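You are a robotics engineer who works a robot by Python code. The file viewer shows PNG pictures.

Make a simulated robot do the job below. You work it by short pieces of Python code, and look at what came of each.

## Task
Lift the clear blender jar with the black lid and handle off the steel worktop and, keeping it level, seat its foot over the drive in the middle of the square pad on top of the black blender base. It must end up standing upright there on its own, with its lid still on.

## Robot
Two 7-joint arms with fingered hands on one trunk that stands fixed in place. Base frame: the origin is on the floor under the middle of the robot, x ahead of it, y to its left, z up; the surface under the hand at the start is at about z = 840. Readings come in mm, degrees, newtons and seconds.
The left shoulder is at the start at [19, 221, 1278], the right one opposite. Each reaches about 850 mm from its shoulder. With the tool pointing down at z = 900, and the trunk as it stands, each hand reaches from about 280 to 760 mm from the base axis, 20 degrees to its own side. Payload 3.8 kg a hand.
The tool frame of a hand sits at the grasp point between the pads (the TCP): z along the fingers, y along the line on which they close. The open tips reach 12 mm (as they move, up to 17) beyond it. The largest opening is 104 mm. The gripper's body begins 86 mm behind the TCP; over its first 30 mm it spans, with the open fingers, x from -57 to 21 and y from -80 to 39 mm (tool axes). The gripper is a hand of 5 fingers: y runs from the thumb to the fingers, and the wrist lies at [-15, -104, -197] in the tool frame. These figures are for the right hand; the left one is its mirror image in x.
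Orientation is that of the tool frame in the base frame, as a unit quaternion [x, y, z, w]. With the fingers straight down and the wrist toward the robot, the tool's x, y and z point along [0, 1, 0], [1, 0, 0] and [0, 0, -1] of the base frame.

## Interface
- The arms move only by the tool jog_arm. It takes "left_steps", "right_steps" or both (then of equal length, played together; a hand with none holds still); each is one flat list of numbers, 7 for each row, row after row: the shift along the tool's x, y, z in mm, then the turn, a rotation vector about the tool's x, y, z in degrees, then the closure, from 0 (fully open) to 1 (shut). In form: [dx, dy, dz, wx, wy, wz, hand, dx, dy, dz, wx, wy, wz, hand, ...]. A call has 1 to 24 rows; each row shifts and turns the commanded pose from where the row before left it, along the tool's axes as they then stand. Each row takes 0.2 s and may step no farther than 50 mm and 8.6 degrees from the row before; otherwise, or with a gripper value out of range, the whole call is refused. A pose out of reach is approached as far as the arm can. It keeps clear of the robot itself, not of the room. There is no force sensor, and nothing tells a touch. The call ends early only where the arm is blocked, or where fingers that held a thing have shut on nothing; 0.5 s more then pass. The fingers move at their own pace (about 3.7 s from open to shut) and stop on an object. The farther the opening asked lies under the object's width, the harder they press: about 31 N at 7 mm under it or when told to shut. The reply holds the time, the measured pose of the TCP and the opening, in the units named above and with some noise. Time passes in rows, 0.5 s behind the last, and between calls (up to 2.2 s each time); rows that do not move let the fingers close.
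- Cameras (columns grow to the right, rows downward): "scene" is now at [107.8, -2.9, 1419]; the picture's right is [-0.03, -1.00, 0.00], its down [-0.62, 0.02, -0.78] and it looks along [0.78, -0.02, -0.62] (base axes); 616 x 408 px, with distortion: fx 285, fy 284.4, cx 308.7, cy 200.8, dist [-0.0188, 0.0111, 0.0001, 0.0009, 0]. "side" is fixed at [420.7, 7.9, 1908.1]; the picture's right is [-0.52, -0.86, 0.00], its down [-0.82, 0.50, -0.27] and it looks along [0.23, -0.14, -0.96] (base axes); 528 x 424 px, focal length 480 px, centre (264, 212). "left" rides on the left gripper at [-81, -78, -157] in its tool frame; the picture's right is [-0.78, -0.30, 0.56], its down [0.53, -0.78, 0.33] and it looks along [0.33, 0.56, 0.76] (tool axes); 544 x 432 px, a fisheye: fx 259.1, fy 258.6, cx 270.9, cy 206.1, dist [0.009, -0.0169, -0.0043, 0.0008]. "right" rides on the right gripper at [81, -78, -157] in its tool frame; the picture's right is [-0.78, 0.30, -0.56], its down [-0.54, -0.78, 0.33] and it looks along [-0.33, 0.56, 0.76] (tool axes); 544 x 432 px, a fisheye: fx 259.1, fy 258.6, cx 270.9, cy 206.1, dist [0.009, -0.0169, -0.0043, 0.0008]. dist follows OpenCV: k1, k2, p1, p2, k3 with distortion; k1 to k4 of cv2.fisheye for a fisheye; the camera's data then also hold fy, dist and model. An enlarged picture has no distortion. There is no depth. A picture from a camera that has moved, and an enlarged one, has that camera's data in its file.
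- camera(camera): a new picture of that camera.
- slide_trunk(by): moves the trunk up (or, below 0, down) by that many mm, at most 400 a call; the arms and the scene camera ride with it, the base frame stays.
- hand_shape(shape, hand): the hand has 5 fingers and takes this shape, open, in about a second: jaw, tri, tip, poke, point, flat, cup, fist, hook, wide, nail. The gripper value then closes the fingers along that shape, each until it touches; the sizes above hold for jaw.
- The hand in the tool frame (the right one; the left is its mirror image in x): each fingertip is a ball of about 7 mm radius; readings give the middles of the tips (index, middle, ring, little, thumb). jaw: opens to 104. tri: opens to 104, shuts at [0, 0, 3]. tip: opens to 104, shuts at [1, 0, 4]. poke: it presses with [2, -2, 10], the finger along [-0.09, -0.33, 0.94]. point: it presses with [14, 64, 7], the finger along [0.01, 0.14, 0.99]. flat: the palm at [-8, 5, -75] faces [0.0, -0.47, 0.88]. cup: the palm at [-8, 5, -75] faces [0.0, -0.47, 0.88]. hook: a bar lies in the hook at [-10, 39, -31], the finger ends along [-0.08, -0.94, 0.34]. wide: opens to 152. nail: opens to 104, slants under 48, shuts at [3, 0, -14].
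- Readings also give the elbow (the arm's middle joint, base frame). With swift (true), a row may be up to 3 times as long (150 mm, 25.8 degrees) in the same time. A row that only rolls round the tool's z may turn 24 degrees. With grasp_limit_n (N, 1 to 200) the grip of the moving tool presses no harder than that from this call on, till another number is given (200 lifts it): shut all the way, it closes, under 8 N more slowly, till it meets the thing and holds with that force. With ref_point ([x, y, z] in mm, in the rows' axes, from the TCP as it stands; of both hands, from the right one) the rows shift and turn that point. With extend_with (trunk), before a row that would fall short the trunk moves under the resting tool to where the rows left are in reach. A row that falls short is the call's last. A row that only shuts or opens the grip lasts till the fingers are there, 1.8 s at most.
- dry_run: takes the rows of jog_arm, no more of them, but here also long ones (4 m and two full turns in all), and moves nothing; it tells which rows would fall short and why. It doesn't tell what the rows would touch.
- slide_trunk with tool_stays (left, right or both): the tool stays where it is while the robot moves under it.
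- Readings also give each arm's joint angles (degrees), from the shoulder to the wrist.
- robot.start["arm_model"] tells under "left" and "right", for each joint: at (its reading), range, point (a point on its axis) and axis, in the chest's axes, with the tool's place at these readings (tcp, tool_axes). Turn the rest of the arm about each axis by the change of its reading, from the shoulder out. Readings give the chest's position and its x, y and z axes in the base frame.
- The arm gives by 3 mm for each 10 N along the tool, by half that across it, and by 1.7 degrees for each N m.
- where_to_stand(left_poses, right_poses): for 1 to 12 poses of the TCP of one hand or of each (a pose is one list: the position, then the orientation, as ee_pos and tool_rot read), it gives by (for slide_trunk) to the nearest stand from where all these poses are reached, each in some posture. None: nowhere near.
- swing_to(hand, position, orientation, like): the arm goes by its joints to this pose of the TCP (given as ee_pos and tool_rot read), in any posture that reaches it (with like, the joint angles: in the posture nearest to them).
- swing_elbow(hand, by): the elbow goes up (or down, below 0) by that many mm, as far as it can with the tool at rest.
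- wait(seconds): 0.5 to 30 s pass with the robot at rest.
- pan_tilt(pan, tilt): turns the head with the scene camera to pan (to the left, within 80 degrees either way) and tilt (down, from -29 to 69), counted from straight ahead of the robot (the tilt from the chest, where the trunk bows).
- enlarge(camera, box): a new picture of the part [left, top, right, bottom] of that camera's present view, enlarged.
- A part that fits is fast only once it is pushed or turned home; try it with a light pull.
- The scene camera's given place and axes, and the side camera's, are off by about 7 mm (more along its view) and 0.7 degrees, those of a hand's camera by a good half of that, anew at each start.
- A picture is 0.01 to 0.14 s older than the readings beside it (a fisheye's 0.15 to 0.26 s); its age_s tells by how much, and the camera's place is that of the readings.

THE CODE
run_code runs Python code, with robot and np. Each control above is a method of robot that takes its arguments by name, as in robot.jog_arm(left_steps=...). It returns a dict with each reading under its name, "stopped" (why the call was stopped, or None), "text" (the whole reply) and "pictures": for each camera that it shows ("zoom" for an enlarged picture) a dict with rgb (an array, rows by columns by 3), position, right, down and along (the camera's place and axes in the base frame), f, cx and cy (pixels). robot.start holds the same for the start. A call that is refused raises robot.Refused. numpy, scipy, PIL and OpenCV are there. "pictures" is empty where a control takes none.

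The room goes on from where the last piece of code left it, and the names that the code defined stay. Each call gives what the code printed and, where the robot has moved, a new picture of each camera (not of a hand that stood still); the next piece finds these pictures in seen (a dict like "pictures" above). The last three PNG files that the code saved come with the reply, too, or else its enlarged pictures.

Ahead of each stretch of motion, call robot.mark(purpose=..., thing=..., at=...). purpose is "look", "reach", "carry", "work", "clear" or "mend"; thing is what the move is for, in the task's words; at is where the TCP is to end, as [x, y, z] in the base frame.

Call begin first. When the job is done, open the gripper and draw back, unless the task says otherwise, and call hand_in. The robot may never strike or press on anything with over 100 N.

Request:
begin()

```text
The code runs in /workdir/runs/start0.
clock: 0.0
left_ee_pos: [587.1, 105.5, 1175.2]
left_tool_rot: [0.707, 0.707, 0.001, 0.0]
left_grip_width: 103.6
left_shape: jaw
left_fingertips: [[-6.4, 57.9, 3.0], [10.3, 58.9, 4.6], [27.9, 59.2, 0.2], [43.5, 56.7, -18.9], [0.2, -58.7, 2.2]]
left_joint angles: [73.2, 25.4, -48.3, 89.2, 41.3, -95.9, 42.3]
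left_elbow: [285.9, 324.8, 1209.1]
right_ee_pos: [534.2, -306.6, 1221.0]
right_tool_rot: [0.707, 0.707, 0.0, 0.0]
right_grip_width: 103.4
right_shape: jaw
right_fingertips: [[6.1, 57.2, 2.5], [-11.3, 58.8, 3.6], [-29.1, 59.7, -0.2], [-42.6, 57.0, -19.3], [-0.4, -59.4, 2.1]]
right_joint angles: [74.9, 59.1, -44.3, 99.5, -114.8, 90.4, -150.4]
right_elbow: [185.5, -460.8, 1250.4]
trunk travel left (down, up): [-349.0, 107.0]
chest position: [-19.1, -0.1, 1279.2]
chest axes: [[0.9995, 0.0002, -0.032], [-0.0002, 1.0, 0.0001], [0.032, -0.0001, 0.9995]]
head pan, tilt: [-1.7, 36.6]
at 0 s; pictures: scene, right, left, side
```

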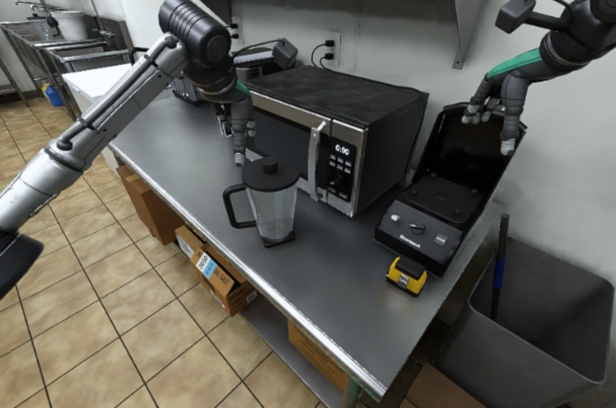

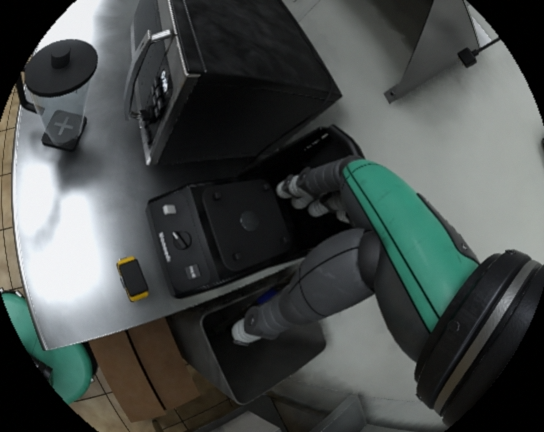

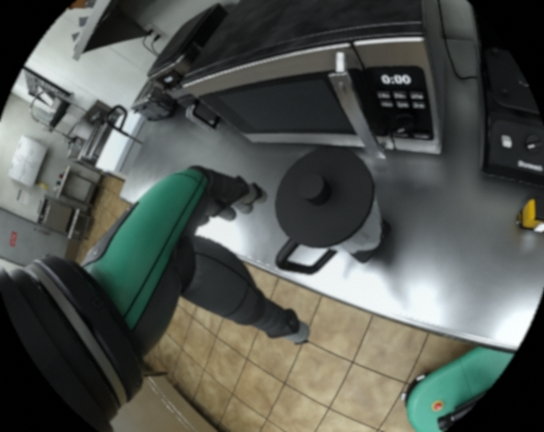

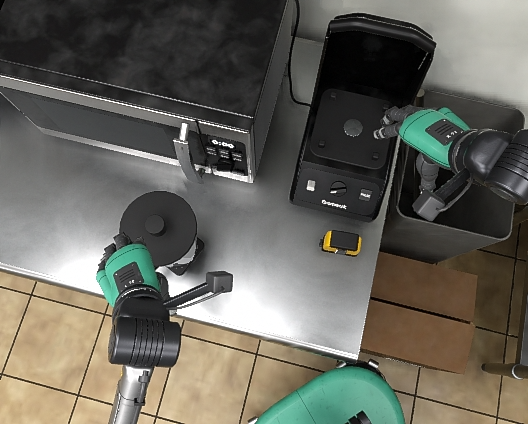

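```python
import pickle, cv2
from PIL import Image
S=robot.start
print(S.keys())
for k,v in S['pictures'].items():
    print(k,{a:(b if a!='rgb' else b.shape) for a,b in v.items()})
print(S['arm_model'])
Z={}
def zoom(name,cam,box):
    r=robot.enlarge(camera=cam,box=box)
    p=r['pictures']['zoom']; Z[name]=p
    Image.fromarray(p['rgb']).save(name+'.png')
    print(name,{a:(b if a!='rgb' else b.shape) for a,b in p.items()})
    return p
zoom('s_jar','scene',[205,140,325,260])
zoom('s_base','scene',[360,90,530,290])
zoom('t_base','side',[280,60,430,230])
```

```text
dict_keys(['stopped', 'text', 'clock', 'left_ee_pos', 'left_tool_rot', 'left_grip_width', 'left_shape', 'left_fingertips', 'left_joint angles', 'left_elbow', 'right_ee_pos', 'right_tool_rot', 'right_grip_width', 'right_shape', 'right_fingertips', 'right_joint angles', 'right_elbow', 'trunk travel left (down, up)', 'chest position', 'chest axes', 'head pan, tilt', 'pictures', 'arm_model'])
scene {'position': array([ 107.8,   -2.9, 1419. ]), 'right': array([-2.950e-02, -9.996e-01,  9.000e-04]), 'down': array([-0.621 ,  0.0176, -0.7836]), 'along': array([ 0.7832, -0.0236, -0.6213]), 'f': 285.0, 'cx': 308.7, 'cy': 200.8, 'fy': 284.4, 'dist': array([-0.0188,  0.0111,  0.0001,  0.0009,  0.    ]), 'model': 'radial', 'age_s': 0.027, 'rgb': (408, 616, 3)}
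right {'position': array([ 456.7, -225.6, 1379.4]), 'right': array([ 0.2964, -0.7762,  0.5565]), 'down': array([-0.7772, -0.5347, -0.3318]), 'along': array([ 0.5552, -0.3341, -0.7617]), 'f': 259.1, 'cx': 270.9, 'cy': 206.1, 'fy': 258.6, 'dist': array([ 0.009 , -0.0169, -0.0043,  0.0008]), 'model': 'fisheye', 'age_s': 0.194, 'rgb': (432, 544, 3)}
left {'position': array([ 509.2,   23.7, 1332.1]), 'right': array([-0.2975, -0.7759, -0.5563]), 'down': array([-0.7781,  0.5347, -0.3296]), 'along': array([ 0.5532,  0.3348, -0.7628]), 'f': 259.1, 'cx': 270.9, 'cy': 206.1, 'fy': 258.6, 'dist': array([ 0.009 , -0.0169, -0.0043,  0.0008]), 'model': 'fisheye', 'age_s': 0.257, 'rgb': (432, 544, 3)}
side {'position': array([ 420.7,    7.9, 1908.1]), 'right': array([-0.515 , -0.8572,  0.    ]), 'down': array([-0.8247,  0.4956, -0.2724]), 'along': array([ 0.2335, -0.1403, -0.9622]), 'f': 480.1, 'cx': 264.0, 'cy': 212.0, 'age_s': 0.096, 'rgb': (424, 528, 3)}
{'left': {'at': [73.25, 25.36, -48.32, 89.21, 41.34, -95.86, 42.28], 'range': [[-66.0, 170.0], [-23.0, 147.0], [-147.0, 147.0], [2.0, 144.0], [-164.0, 164.0], [-115.0, 115.0], [-172.0, 172.0]], 'point': [[39.7, 152.2, 0.2], [39.7, 221.2, 0.2], [115.5, 258.7, -22.6], [307.1, 326.3, -59.7], [386.0, 269.0, -10.8], [499.7, 119.8, 109.9], [534.2, 119.8, 67.1]], 'axis': [[0.0, -1.0, 0.0001], [0.288, 0.0001, 0.9576], [-0.8654, -0.4282, 0.2603], [0.0576, -0.601, -0.7972], [-0.5097, 0.6689, -0.5411], [-0.5238, -0.7402, -0.4216], [-0.6269, -0.0001, 0.7791]], 'slides': [False, False, False, False, False, False, False], 'tcp': [610.3, 104.8, -83.9], 'tool_axes': [[-0.0004, 1.0, -0.0002], [0.9995, 0.0004, 0.0318], [0.0318, -0.0002, -0.9995]]}, 'right': {'at': [74.89, 59.12, -44.26, 99.49, -114.77, 90.41, -150.37], 'range': [[-66.0, 170.0], [-23.0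, 147.0], [-147.0, 147.0], [2.0, 144.0], [-164.0, 164.0], [-115.0, 115.0], [-172.0, 172.0]], 'point': [[39.7, -152.0, 0.3], [39.7, -221.0, 0.3], [83.1, -296.2, -11.4], [207.0, -461.0, -22.9], [295.8, -432.4, 33.5], [445.9, -322.0, 156.2], [480.3, -322.0, 113.3]], 'axis': [[0.0, -1.0, 0.0001], [-0.2605, -0.0001, -0.9655], [0.4956, -0.8582, -0.1337], [-0.4116, -0.3676, 0.834], [0.6727, 0.4948, 0.5501], [-0.3858, 0.869, -0.3098], [0.6265, 0.0003, -0.7794]], 'slides': [False, False, False, False, False, False, False], 'tcp': [556.4, -307.0, -37.7], 'tool_axes': [[-0.0006, 1.0, -0.0001], [0.9995, 0.0006, 0.0312], [0.0312, -0.0001, -0.9995]]}}
s_jar {'position': array([ 107.8,   -2.9, 1419. ]), 'right': array([-2.950e-02, -9.996e-01,  9.000e-04]), 'down': array([-0.621 ,  0.0176, -0.7836]), 'along': array([ 0.7832, -0.0236, -0.6213]), 'f': 969.8, 'cx': 457.3, 'cy': 208.0, 'age_s': 0.027, 'rgb': (411, 616, 3)}
s_base {'position': array([ 107.8,   -2.9, 1419. ]), 'right': array([-2.950e-02, -9.996e-01,  9.000e-04]), 'down': array([-0.621 ,  0.0176, -0.7836]), 'along': array([ 0.7832, -0.0236, -0.6213]), 'f': 580.5, 'cx': 29.0, 'cy': 227.5, 'age_s': 0.027, 'rgb': (411, 616, 3)}
t_base {'position': array([ 420.7,    7.9, 1908.1]), 'right': array([-0.515 , -0.8572,  0.    ]), 'down': array([-0.8247,  0.4956, -0.2724]), 'along': array([ 0.2335, -0.1403, -0.9622]), 'f': 1197.5, 'cx': 37.0, 'cy': 379.1, 'age_s': 0.096, 'rgb': (424, 528, 3)}
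at 0 s; pictures: s_jar.png, s_base.png, t_base.png
```

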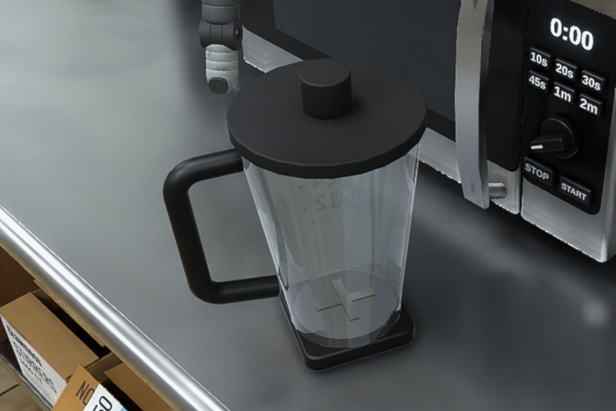

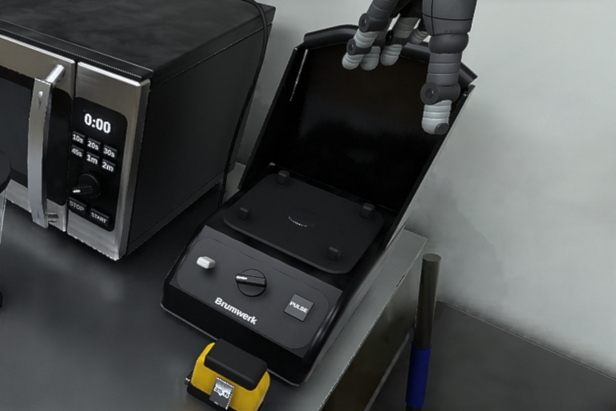

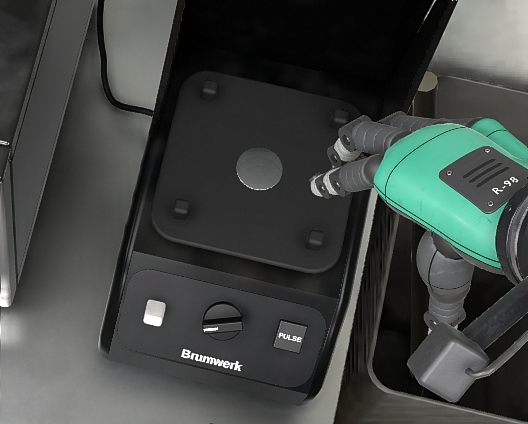

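```python
def zoom(name,cam,box,gamma=0.6,scale=2):
    r=robot.enlarge(camera=cam,box=box)
    p=r['pictures']['zoom']; Z[name]=p
    im=(255*(p['rgb']/255.)**gamma).astype(np.uint8)
    im=cv2.resize(im,None,fx=scale,fy=scale,interpolation=cv2.INTER_CUBIC)
    Image.fromarray(im).save(name+'.png')
    print(name,{a:(b if a!='rgb' else b.shape) for a,b in p.items()})
    return p
zoom('t_jar','side',[105,180,225,300])
zoom('l_jar','left',[260,135,410,285])
zoom('r_jar','right',[5,30,125,160])
```

```text
t_jar {'position': array([ 420.7,    7.9, 1908.1]), 'right': array([-0.515 , -0.8572,  0.    ]), 'down': array([-0.8247,  0.4956, -0.2724]), 'along': array([ 0.2335, -0.1403, -0.9622]), 'f': 1696.5, 'cx': 613.8, 'cy': 113.1, 'age_s': 0.096, 'rgb': (424, 528, 3)}
l_jar {'position': array([ 509.2,   23.7, 1332.1]), 'right': array([-0.2975, -0.7759, -0.5563]), 'down': array([-0.7781,  0.5347, -0.3296]), 'along': array([ 0.5532,  0.3348, -0.7628]), 'f': 819.6, 'cx': 36.9, 'cy': 256.7, 'age_s': 0.257, 'rgb': (544, 544, 3)}
r_jar {'position': array([ 456.7, -225.6, 1379.4]), 'right': array([ 0.2964, -0.7762,  0.5565]), 'down': array([-0.7772, -0.5347, -0.3318]), 'along': array([ 0.5552, -0.3341, -0.7617]), 'f': 280.1, 'cx': 600.4, 'cy': 600.4, 'age_s': 0.194, 'rgb': (544, 544, 3)}
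at 0 s; pictures: t_jar.png, l_jar.png, r_jar.png
```

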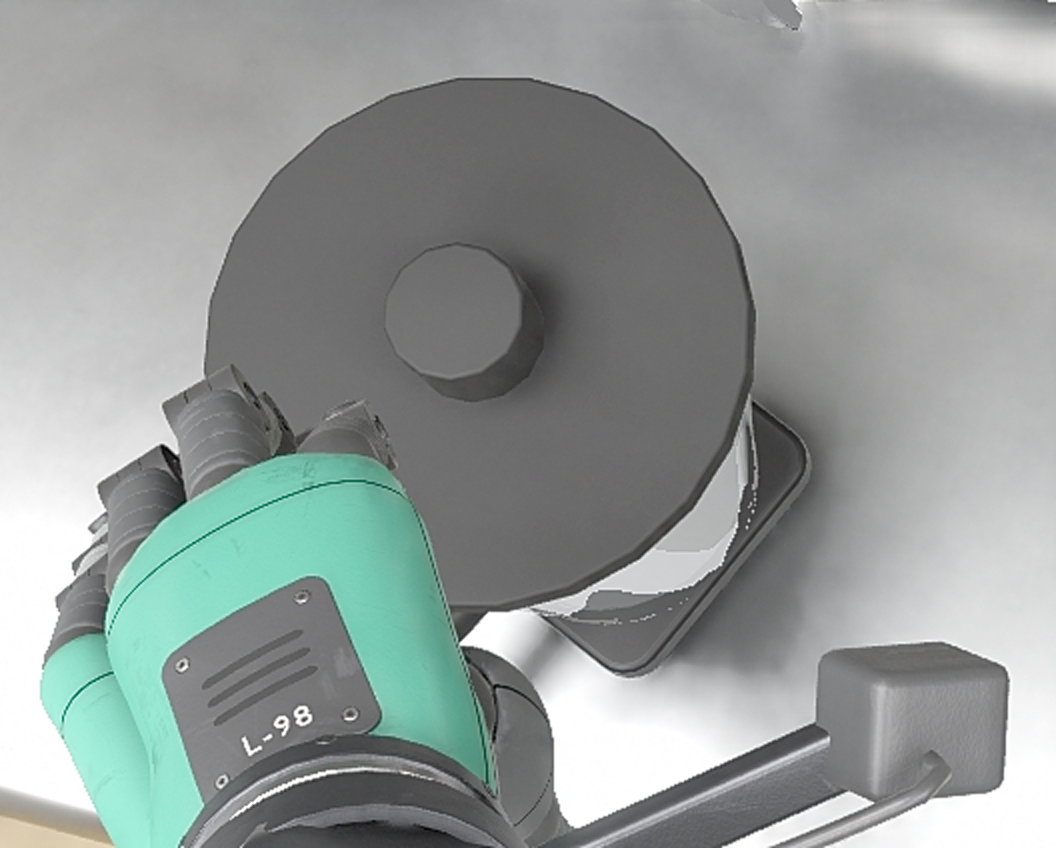

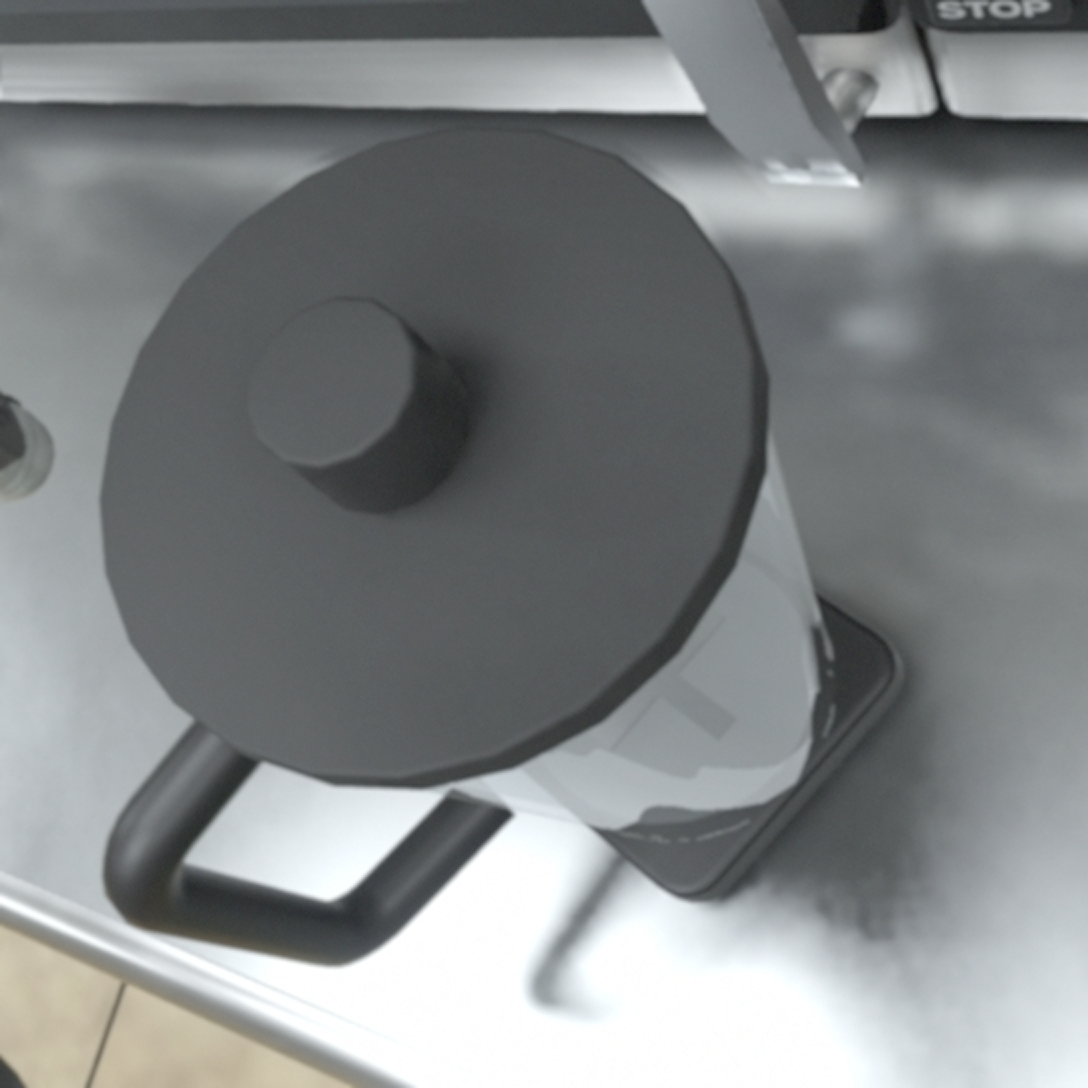

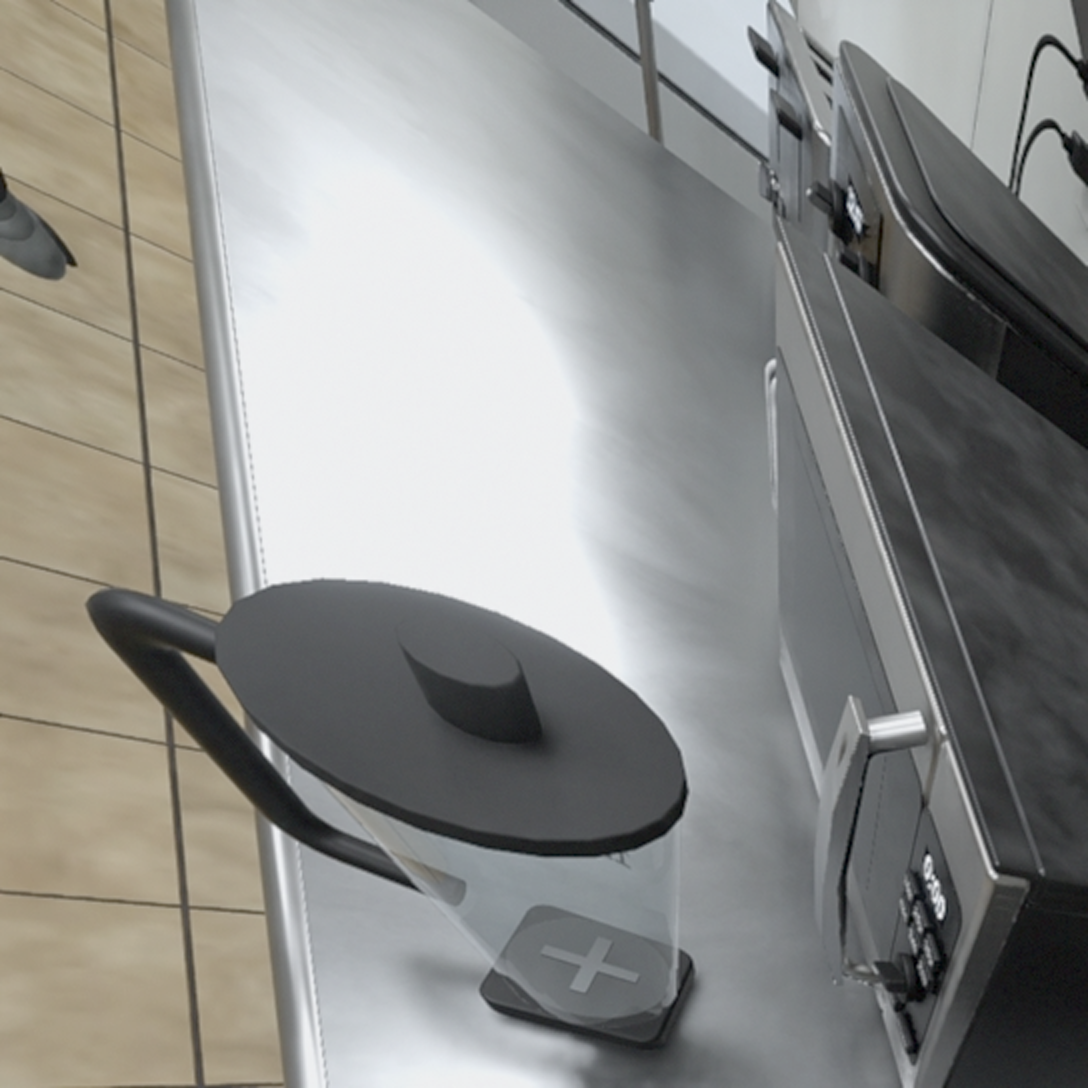

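```python
zoom('t_pad','side',[300,80,405,180],0.5)
zoom('s_pad','scene',[395,165,490,230],0.5)
zoom('r_pad','right',[190,165,310,280],0.5)
```

```text
t_pad {'position': array([ 420.7,    7.9, 1908.1]), 'right': array([-0.515 , -0.8572,  0.    ]), 'down': array([-0.8247,  0.4956, -0.2724]), 'along': array([ 0.2335, -0.1403, -0.9622]), 'f': 2035.8, 'cx': -111.2, 'cy': 559.7, 'age_s': 0.096, 'rgb': (424, 528, 3)}
s_pad {'position': array([ 107.8,   -2.9, 1419. ]), 'right': array([-2.950e-02, -9.996e-01,  9.000e-04]), 'down': array([-0.621 ,  0.0176, -0.7836]), 'along': array([ 0.7832, -0.0236, -0.6213]), 'f': 1787.6, 'cx': -534.0, 'cy': 226.2, 'age_s': 0.027, 'rgb': (411, 616, 3)}
r_pad {'position': array([ 456.7, -225.6, 1379.4]), 'right': array([ 0.2964, -0.7762,  0.5565]), 'down': array([-0.7772, -0.5347, -0.3318]), 'along': array([ 0.5552, -0.3341, -0.7617]), 'f': 1114.5, 'cx': 369.7, 'cy': 194.7, 'age_s': 0.194, 'rgb': (544, 544, 3)}
at 0 s; pictures: t_pad.png, s_pad.png, r_pad.png
```

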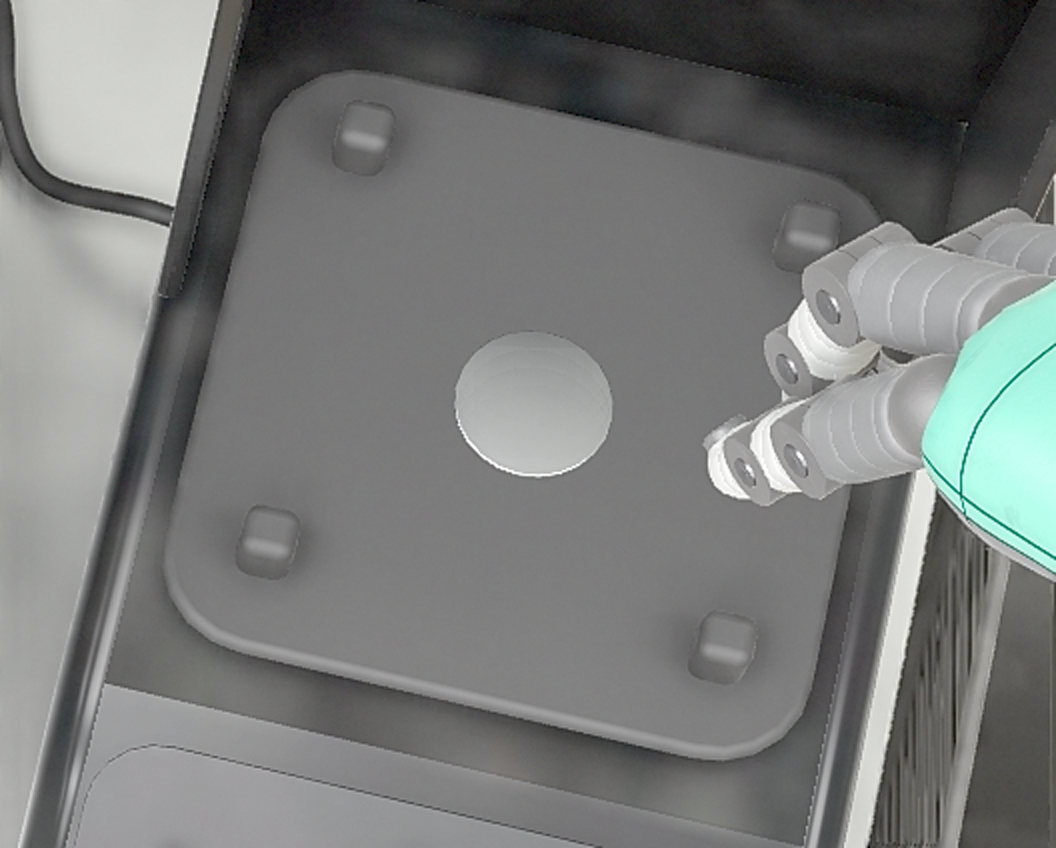

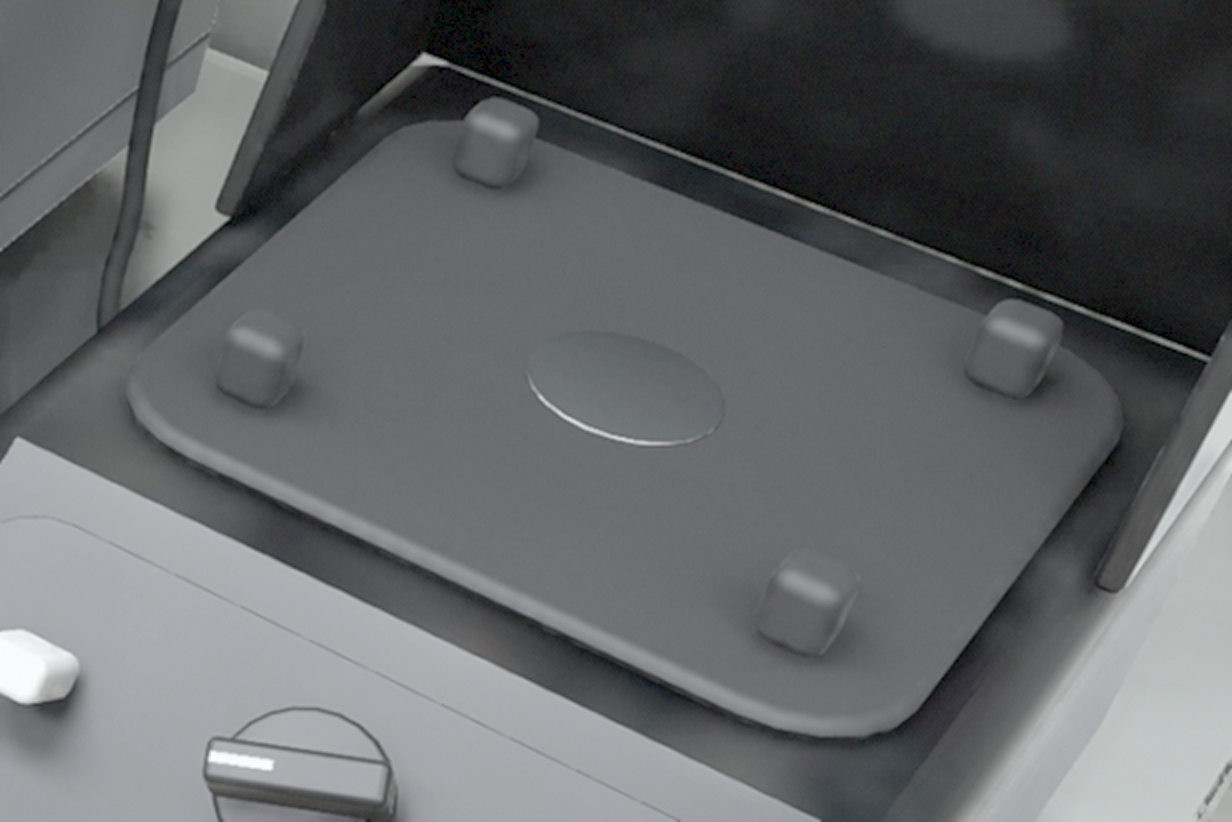

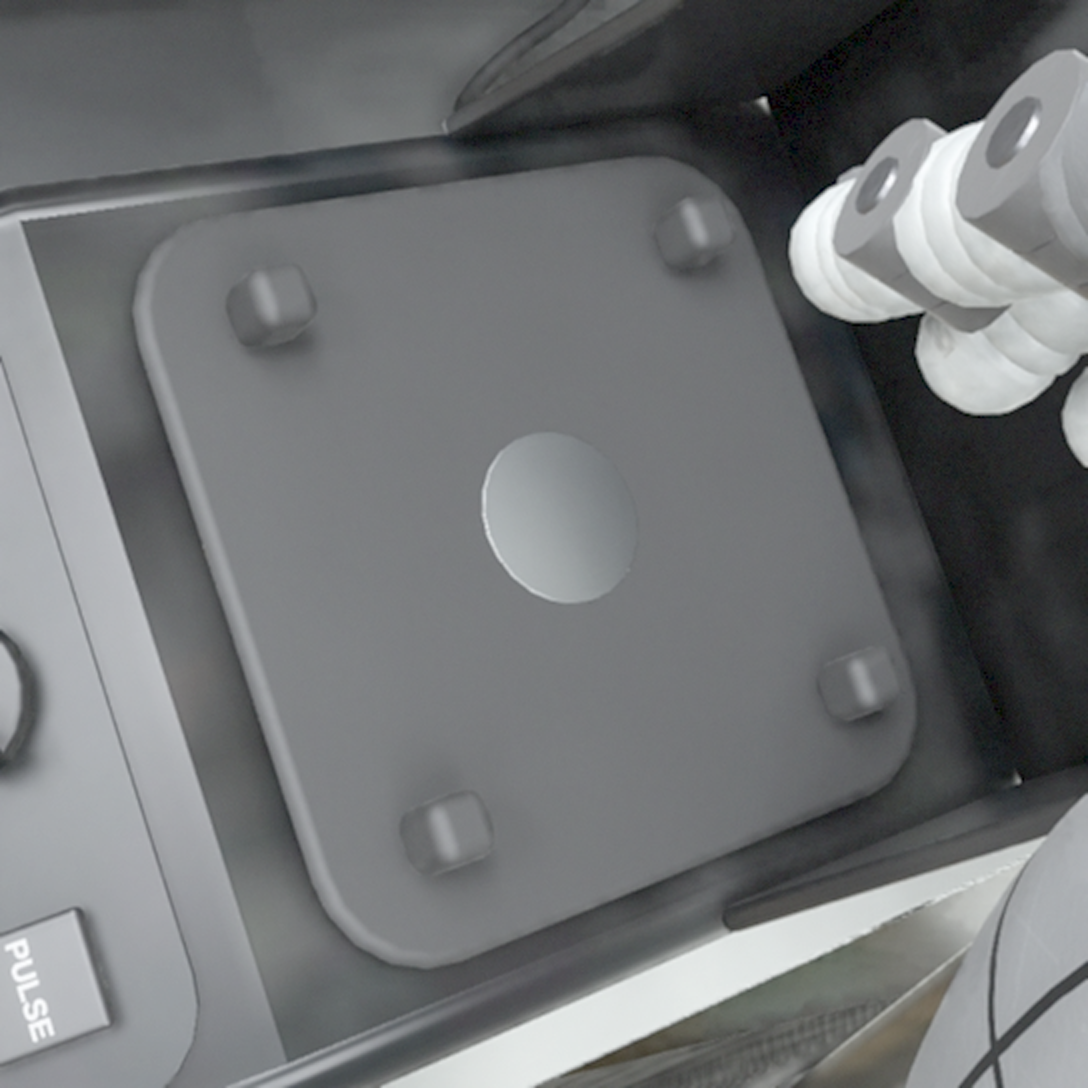

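```python
from scipy.spatial.transform import Rotation as Rot
from scipy.optimize import least_squares
np.set_printoptions(precision=1,suppress=True,linewidth=160)
def camR(p):
    M=np.array([p['right'],p['down'],p['along']]).T
    u,s,vt=np.linalg.svd(M); return u@vt
def ncoord(p,uv):
    u,v=uv
    if 'dist' in p and p.get('dist') is not None:
        K=np.array([[p['f'],0,p['cx']],[0,p.get('fy',p['f']),p['cy']],[0,0,1.]])
        pt=np.array([[[u,v]]],float)
        if p['model']=='fisheye': x=cv2.fisheye.undistortPoints(pt,K,np.array(p['dist'],float))
        else: x=cv2.undistortPoints(pt,K,np.array(p['dist'],float))
        return np.array([x[0,0,0],x[0,0,1],1])
    return np.array([(u-p['cx'])/p['f'],(v-p['cy'])/p['f'],1])
def ray(p,uv,s=1):
    d=camR(p)@ncoord(p,np.array(uv,float)/s); return np.array(p['position'],float),d/np.linalg.norm(d)
def tri(rays):
    A=np.zeros((3,3));b=np.zeros(3)
    for o,d in rays:
        M=np.eye(3)-np.outer(d,d);A+=M;b+=M@o
    x=np.linalg.solve(A,b)
    return x,np.array([np.linalg.norm(np.cross(x-o,d)) for o,d in rays])
def onz(r,z):
    o,d=r; return o+d*(z-o[2])/d[2]
obs={
'drive':[('t_pad',(534,403)),('s_pad',(626,387)),('r_pad',(560,517))],
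'pBL':[('t_pad',(367,122)),('s_pad',(503,115)),('r_pad',(708,222))],
'pBR':[('t_pad',(812,222)),('s_pad',(1024,318)),('r_pad',(874,677))],
'pFL':[('t_pad',(271,527)),('s_pad',(264,331)),('r_pad',(283,293))],
'pFR':[('t_pad',(728,634)),('s_pad',(816,573)),('r_pad',(461,827))],
'knob':[('t_jar',(455,311)),('l_jar',(332,381)),('r_jar',(460,655)),('s_jar',(650,146))],
}
for k,v in obs.items():
    print(k,*tri([ray(Z[n],uv,2) for n,uv in v]))
zoom('s_jar2','scene',[215,150,310,255],0.55)
zoom('t_hood','side',[280,0,450,170],0.45)
zoom('s_hood','scene',[400,85,540,230],0.45)
```

```text
drive [ 716.  -391.3  946. ] [7.3 0.7 7. ]
pBL [ 800.4 -391.5  962.4] [7.4 0.6 6.9]
pBR [ 718.2 -476.5  959.9] [6.  2.1 5.7]
pFL [ 714.3 -306.3  965.7] [8.8 1.  8. ]
pFR [ 631.8 -390.5  963.6] [7.5 1.5 7.3]
knob [ 690.4   72.4 1081.8] [13.4  7.6  7.6  4.3]
s_jar2 {'position': array([ 107.8,   -2.9, 1419. ]), 'right': array([-0., -1.,  0.]), 'down': array([-0.6,  0. , -0.8]), 'along': array([ 0.8, -0. , -0.6]), 'f': 1109.0, 'cx': 488.3, 'cy': 198.7, 'age_s': 0.027, 'rgb': (411, 616, 3)}
t_hood {'position': array([ 420.7,    7.9, 1908.1]), 'right': array([-0.5, -0.9,  0. ]), 'down': array([-0.8,  0.5, -0.3]), 'along': array([ 0.2, -0.1, -1. ]), 'f': 1197.5, 'cx': 12.1, 'cy': 528.8, 'age_s': 0.096, 'rgb': (424, 528, 3)}
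s_hood {'position': array([ 107.8,   -2.9, 1419. ]), 'right': array([-0., -1.,  0.]), 'down': array([-0.6,  0. , -0.8]), 'along': array([ 0.8, -0. , -0.6]), 'f': 800.6, 'cx': -147.2, 'cy': 328.0, 'age_s': 0.027, 'rgb': (411, 616, 3)}
at 0 s; pictures: s_jar2.png, t_hood.png, s_hood.png
```

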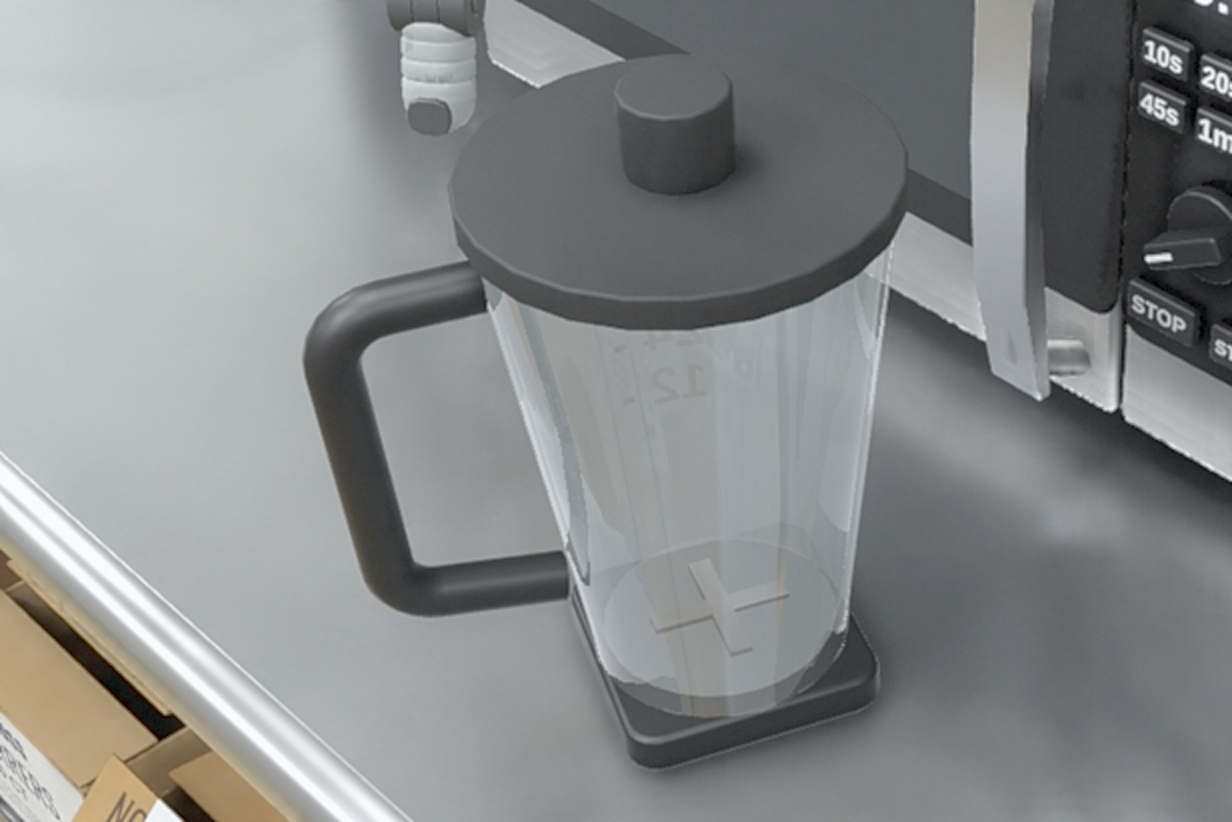

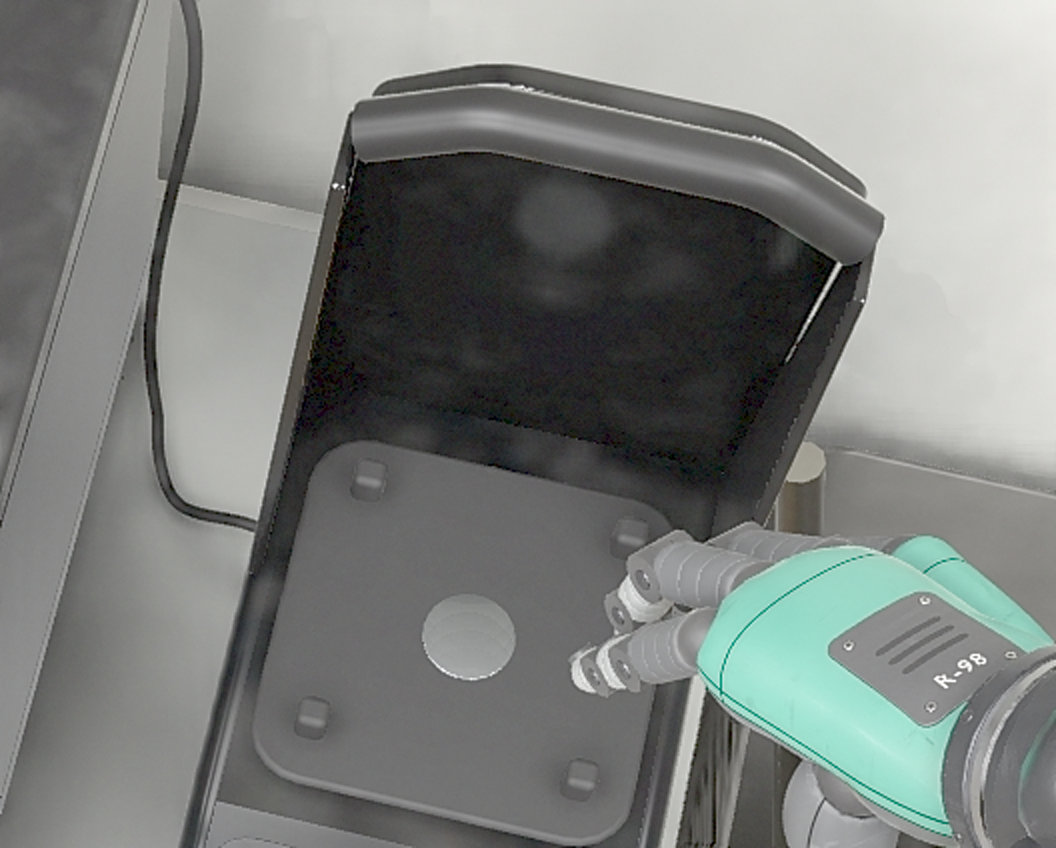

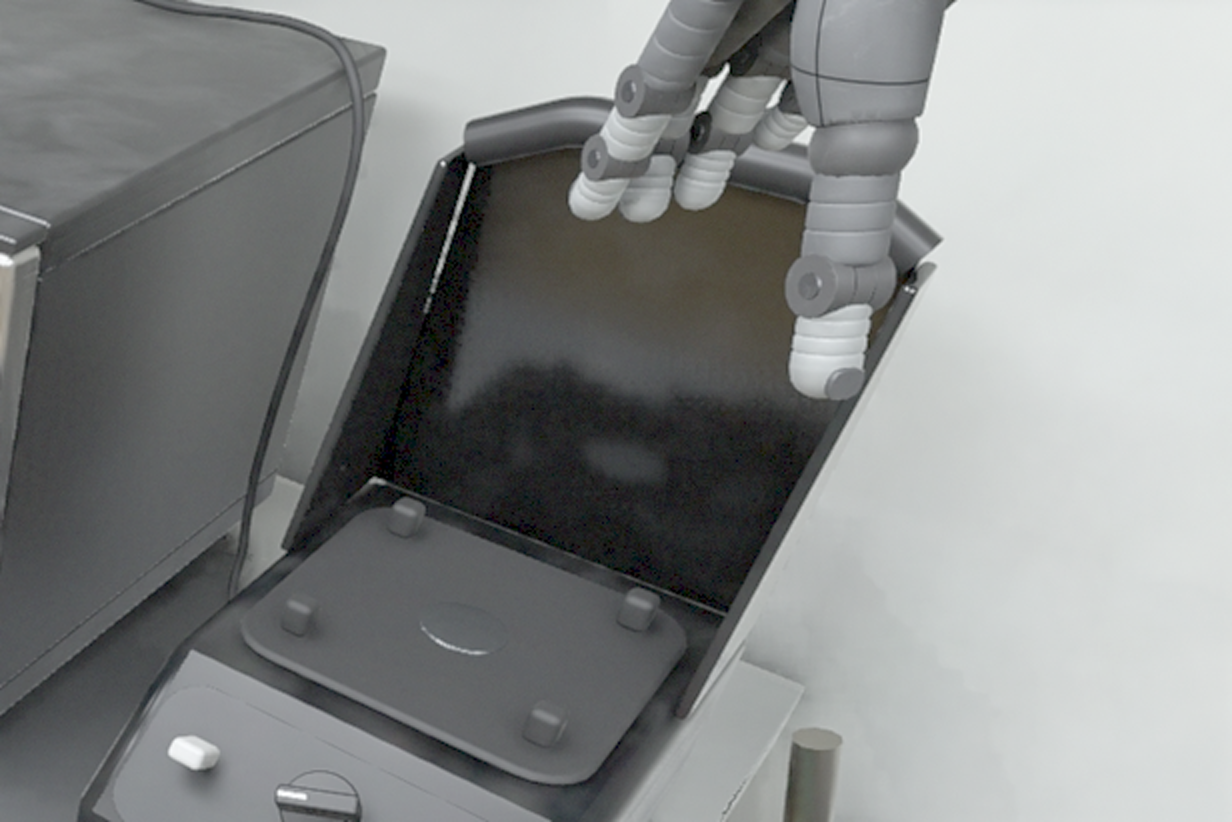

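```python
def zoom(name,cam,box,gamma=0.6,scale=2):
    r=robot.enlarge(camera=cam,box=box)
    p=r['pictures']['zoom']; p['cam']=cam; Z[name]=p
    im=(255*(p['rgb']/255.)**gamma).astype(np.uint8)
    im=cv2.resize(im,None,fx=scale,fy=scale,interpolation=cv2.INTER_CUBIC)
    Image.fromarray(im).save(name+'.png')
    return p
zoom('s_mw','scene',[290,105,400,225],0.7)
zoom('t_mw','side',[160,100,280,195],0.7)
zoom('l_mw','left',[325,20,460,165],0.7)
```

```text
at 0 s; pictures: s_mw.png, t_mw.png, l_mw.png
```

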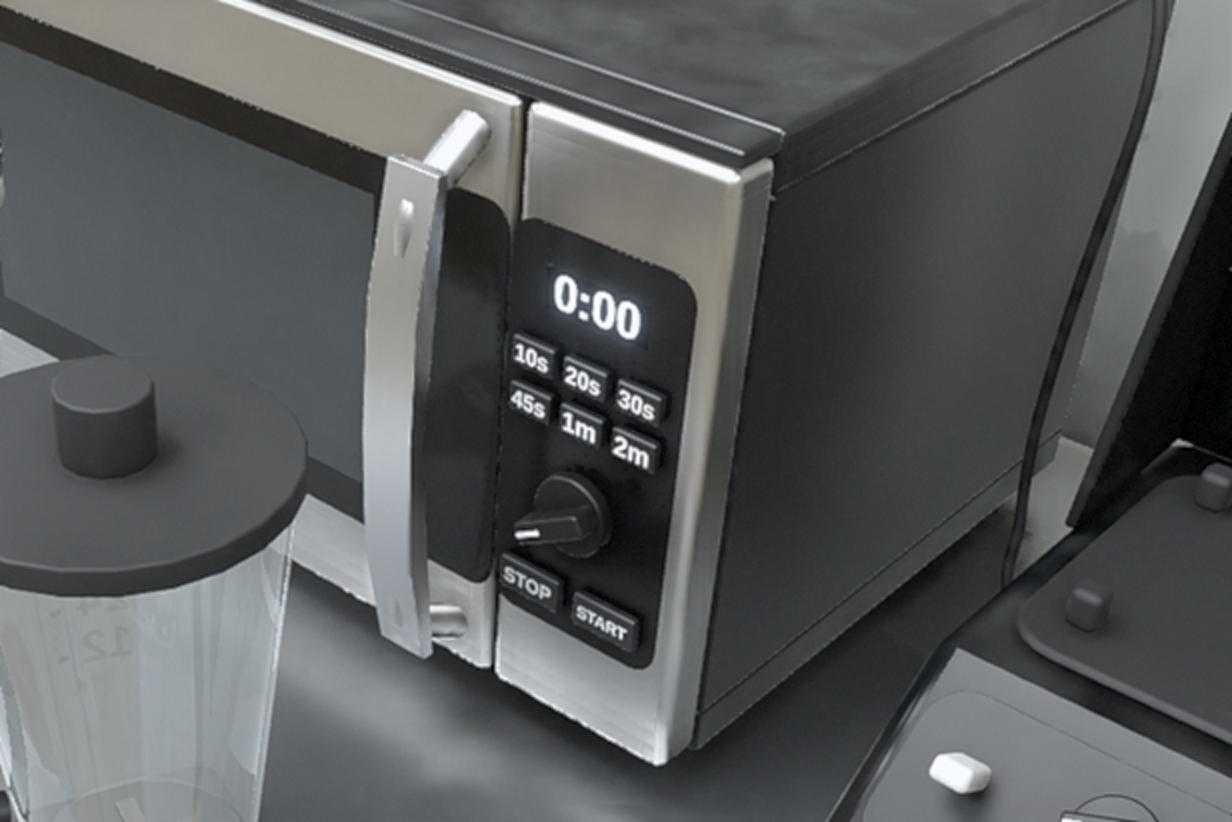

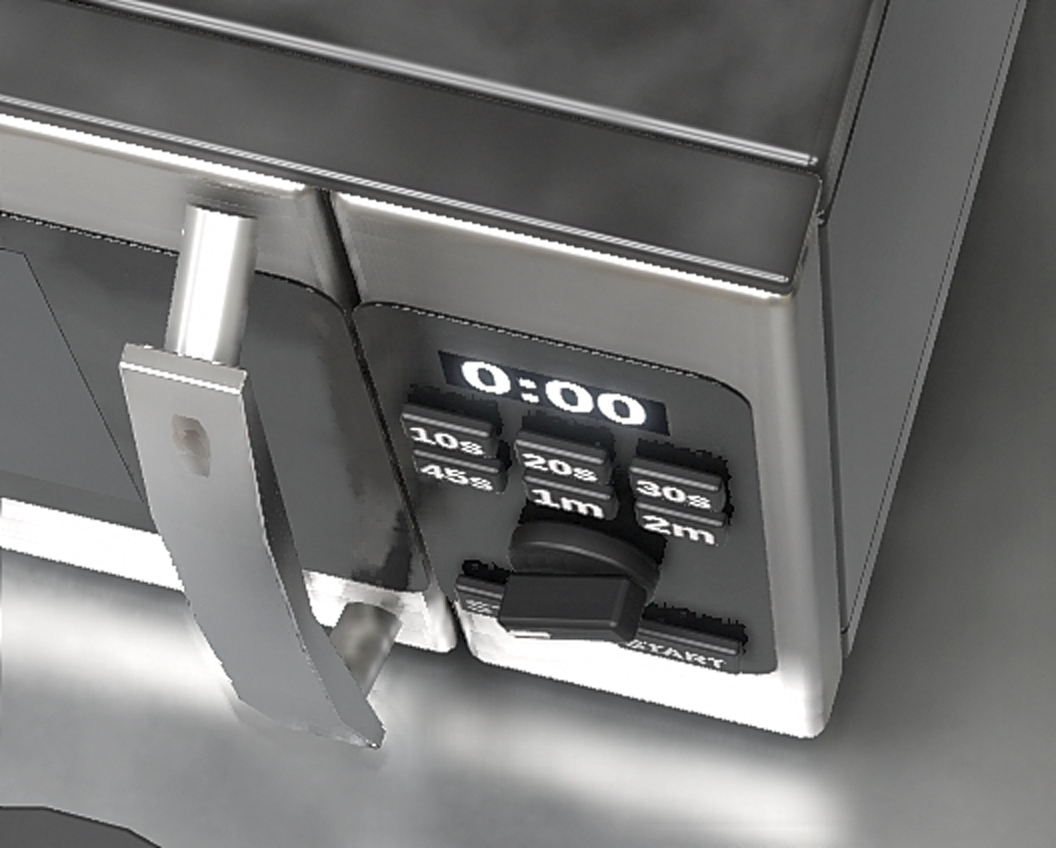

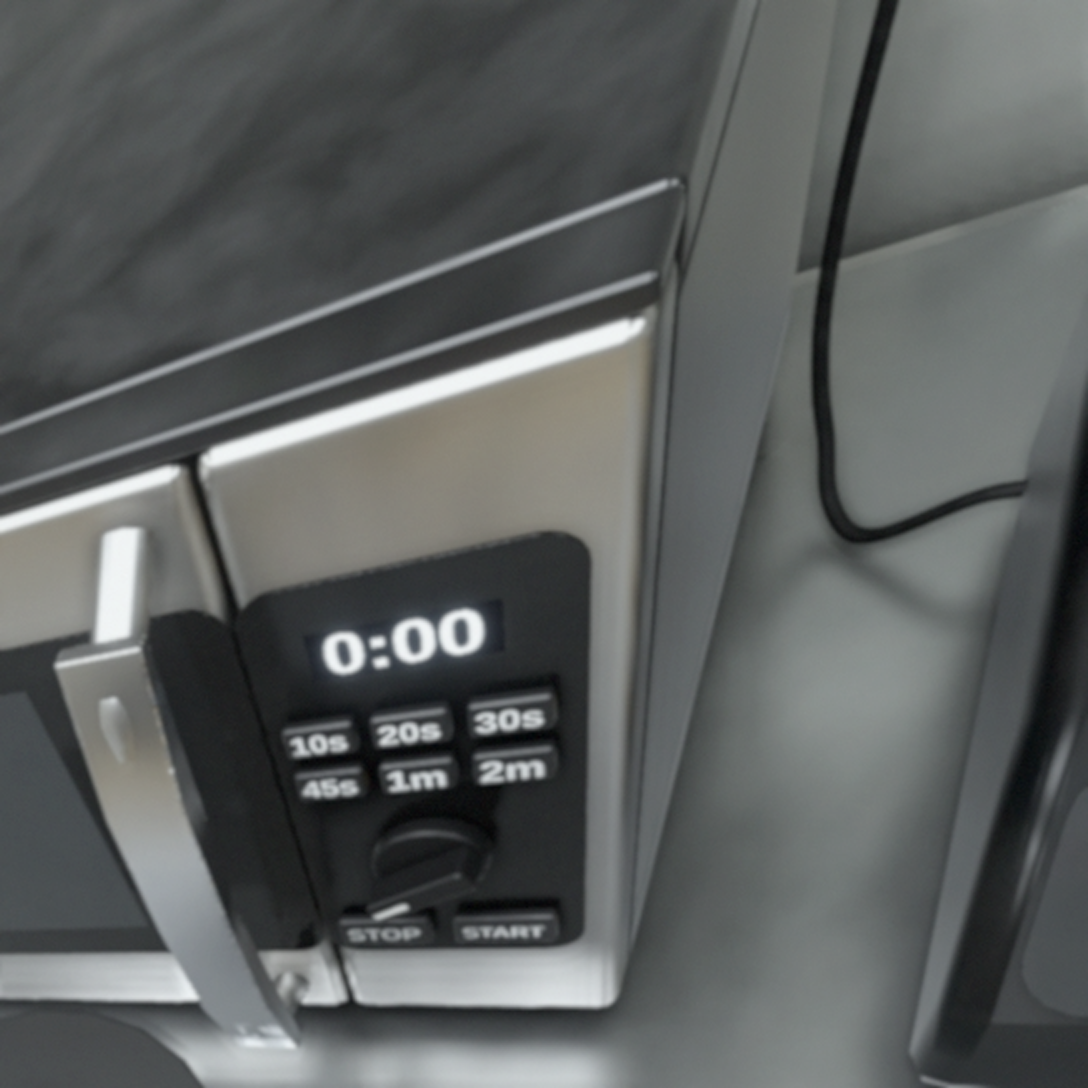

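```python
zoom('r_mw','right',[120,20,215,170],0.7)
zoom('s_lh','scene',[205,95,275,175],0.7)
zoom('s_rh','scene',[450,90,530,160],0.7)
```

```text
at 0 s; pictures: r_mw.png, s_lh.png, s_rh.png
```

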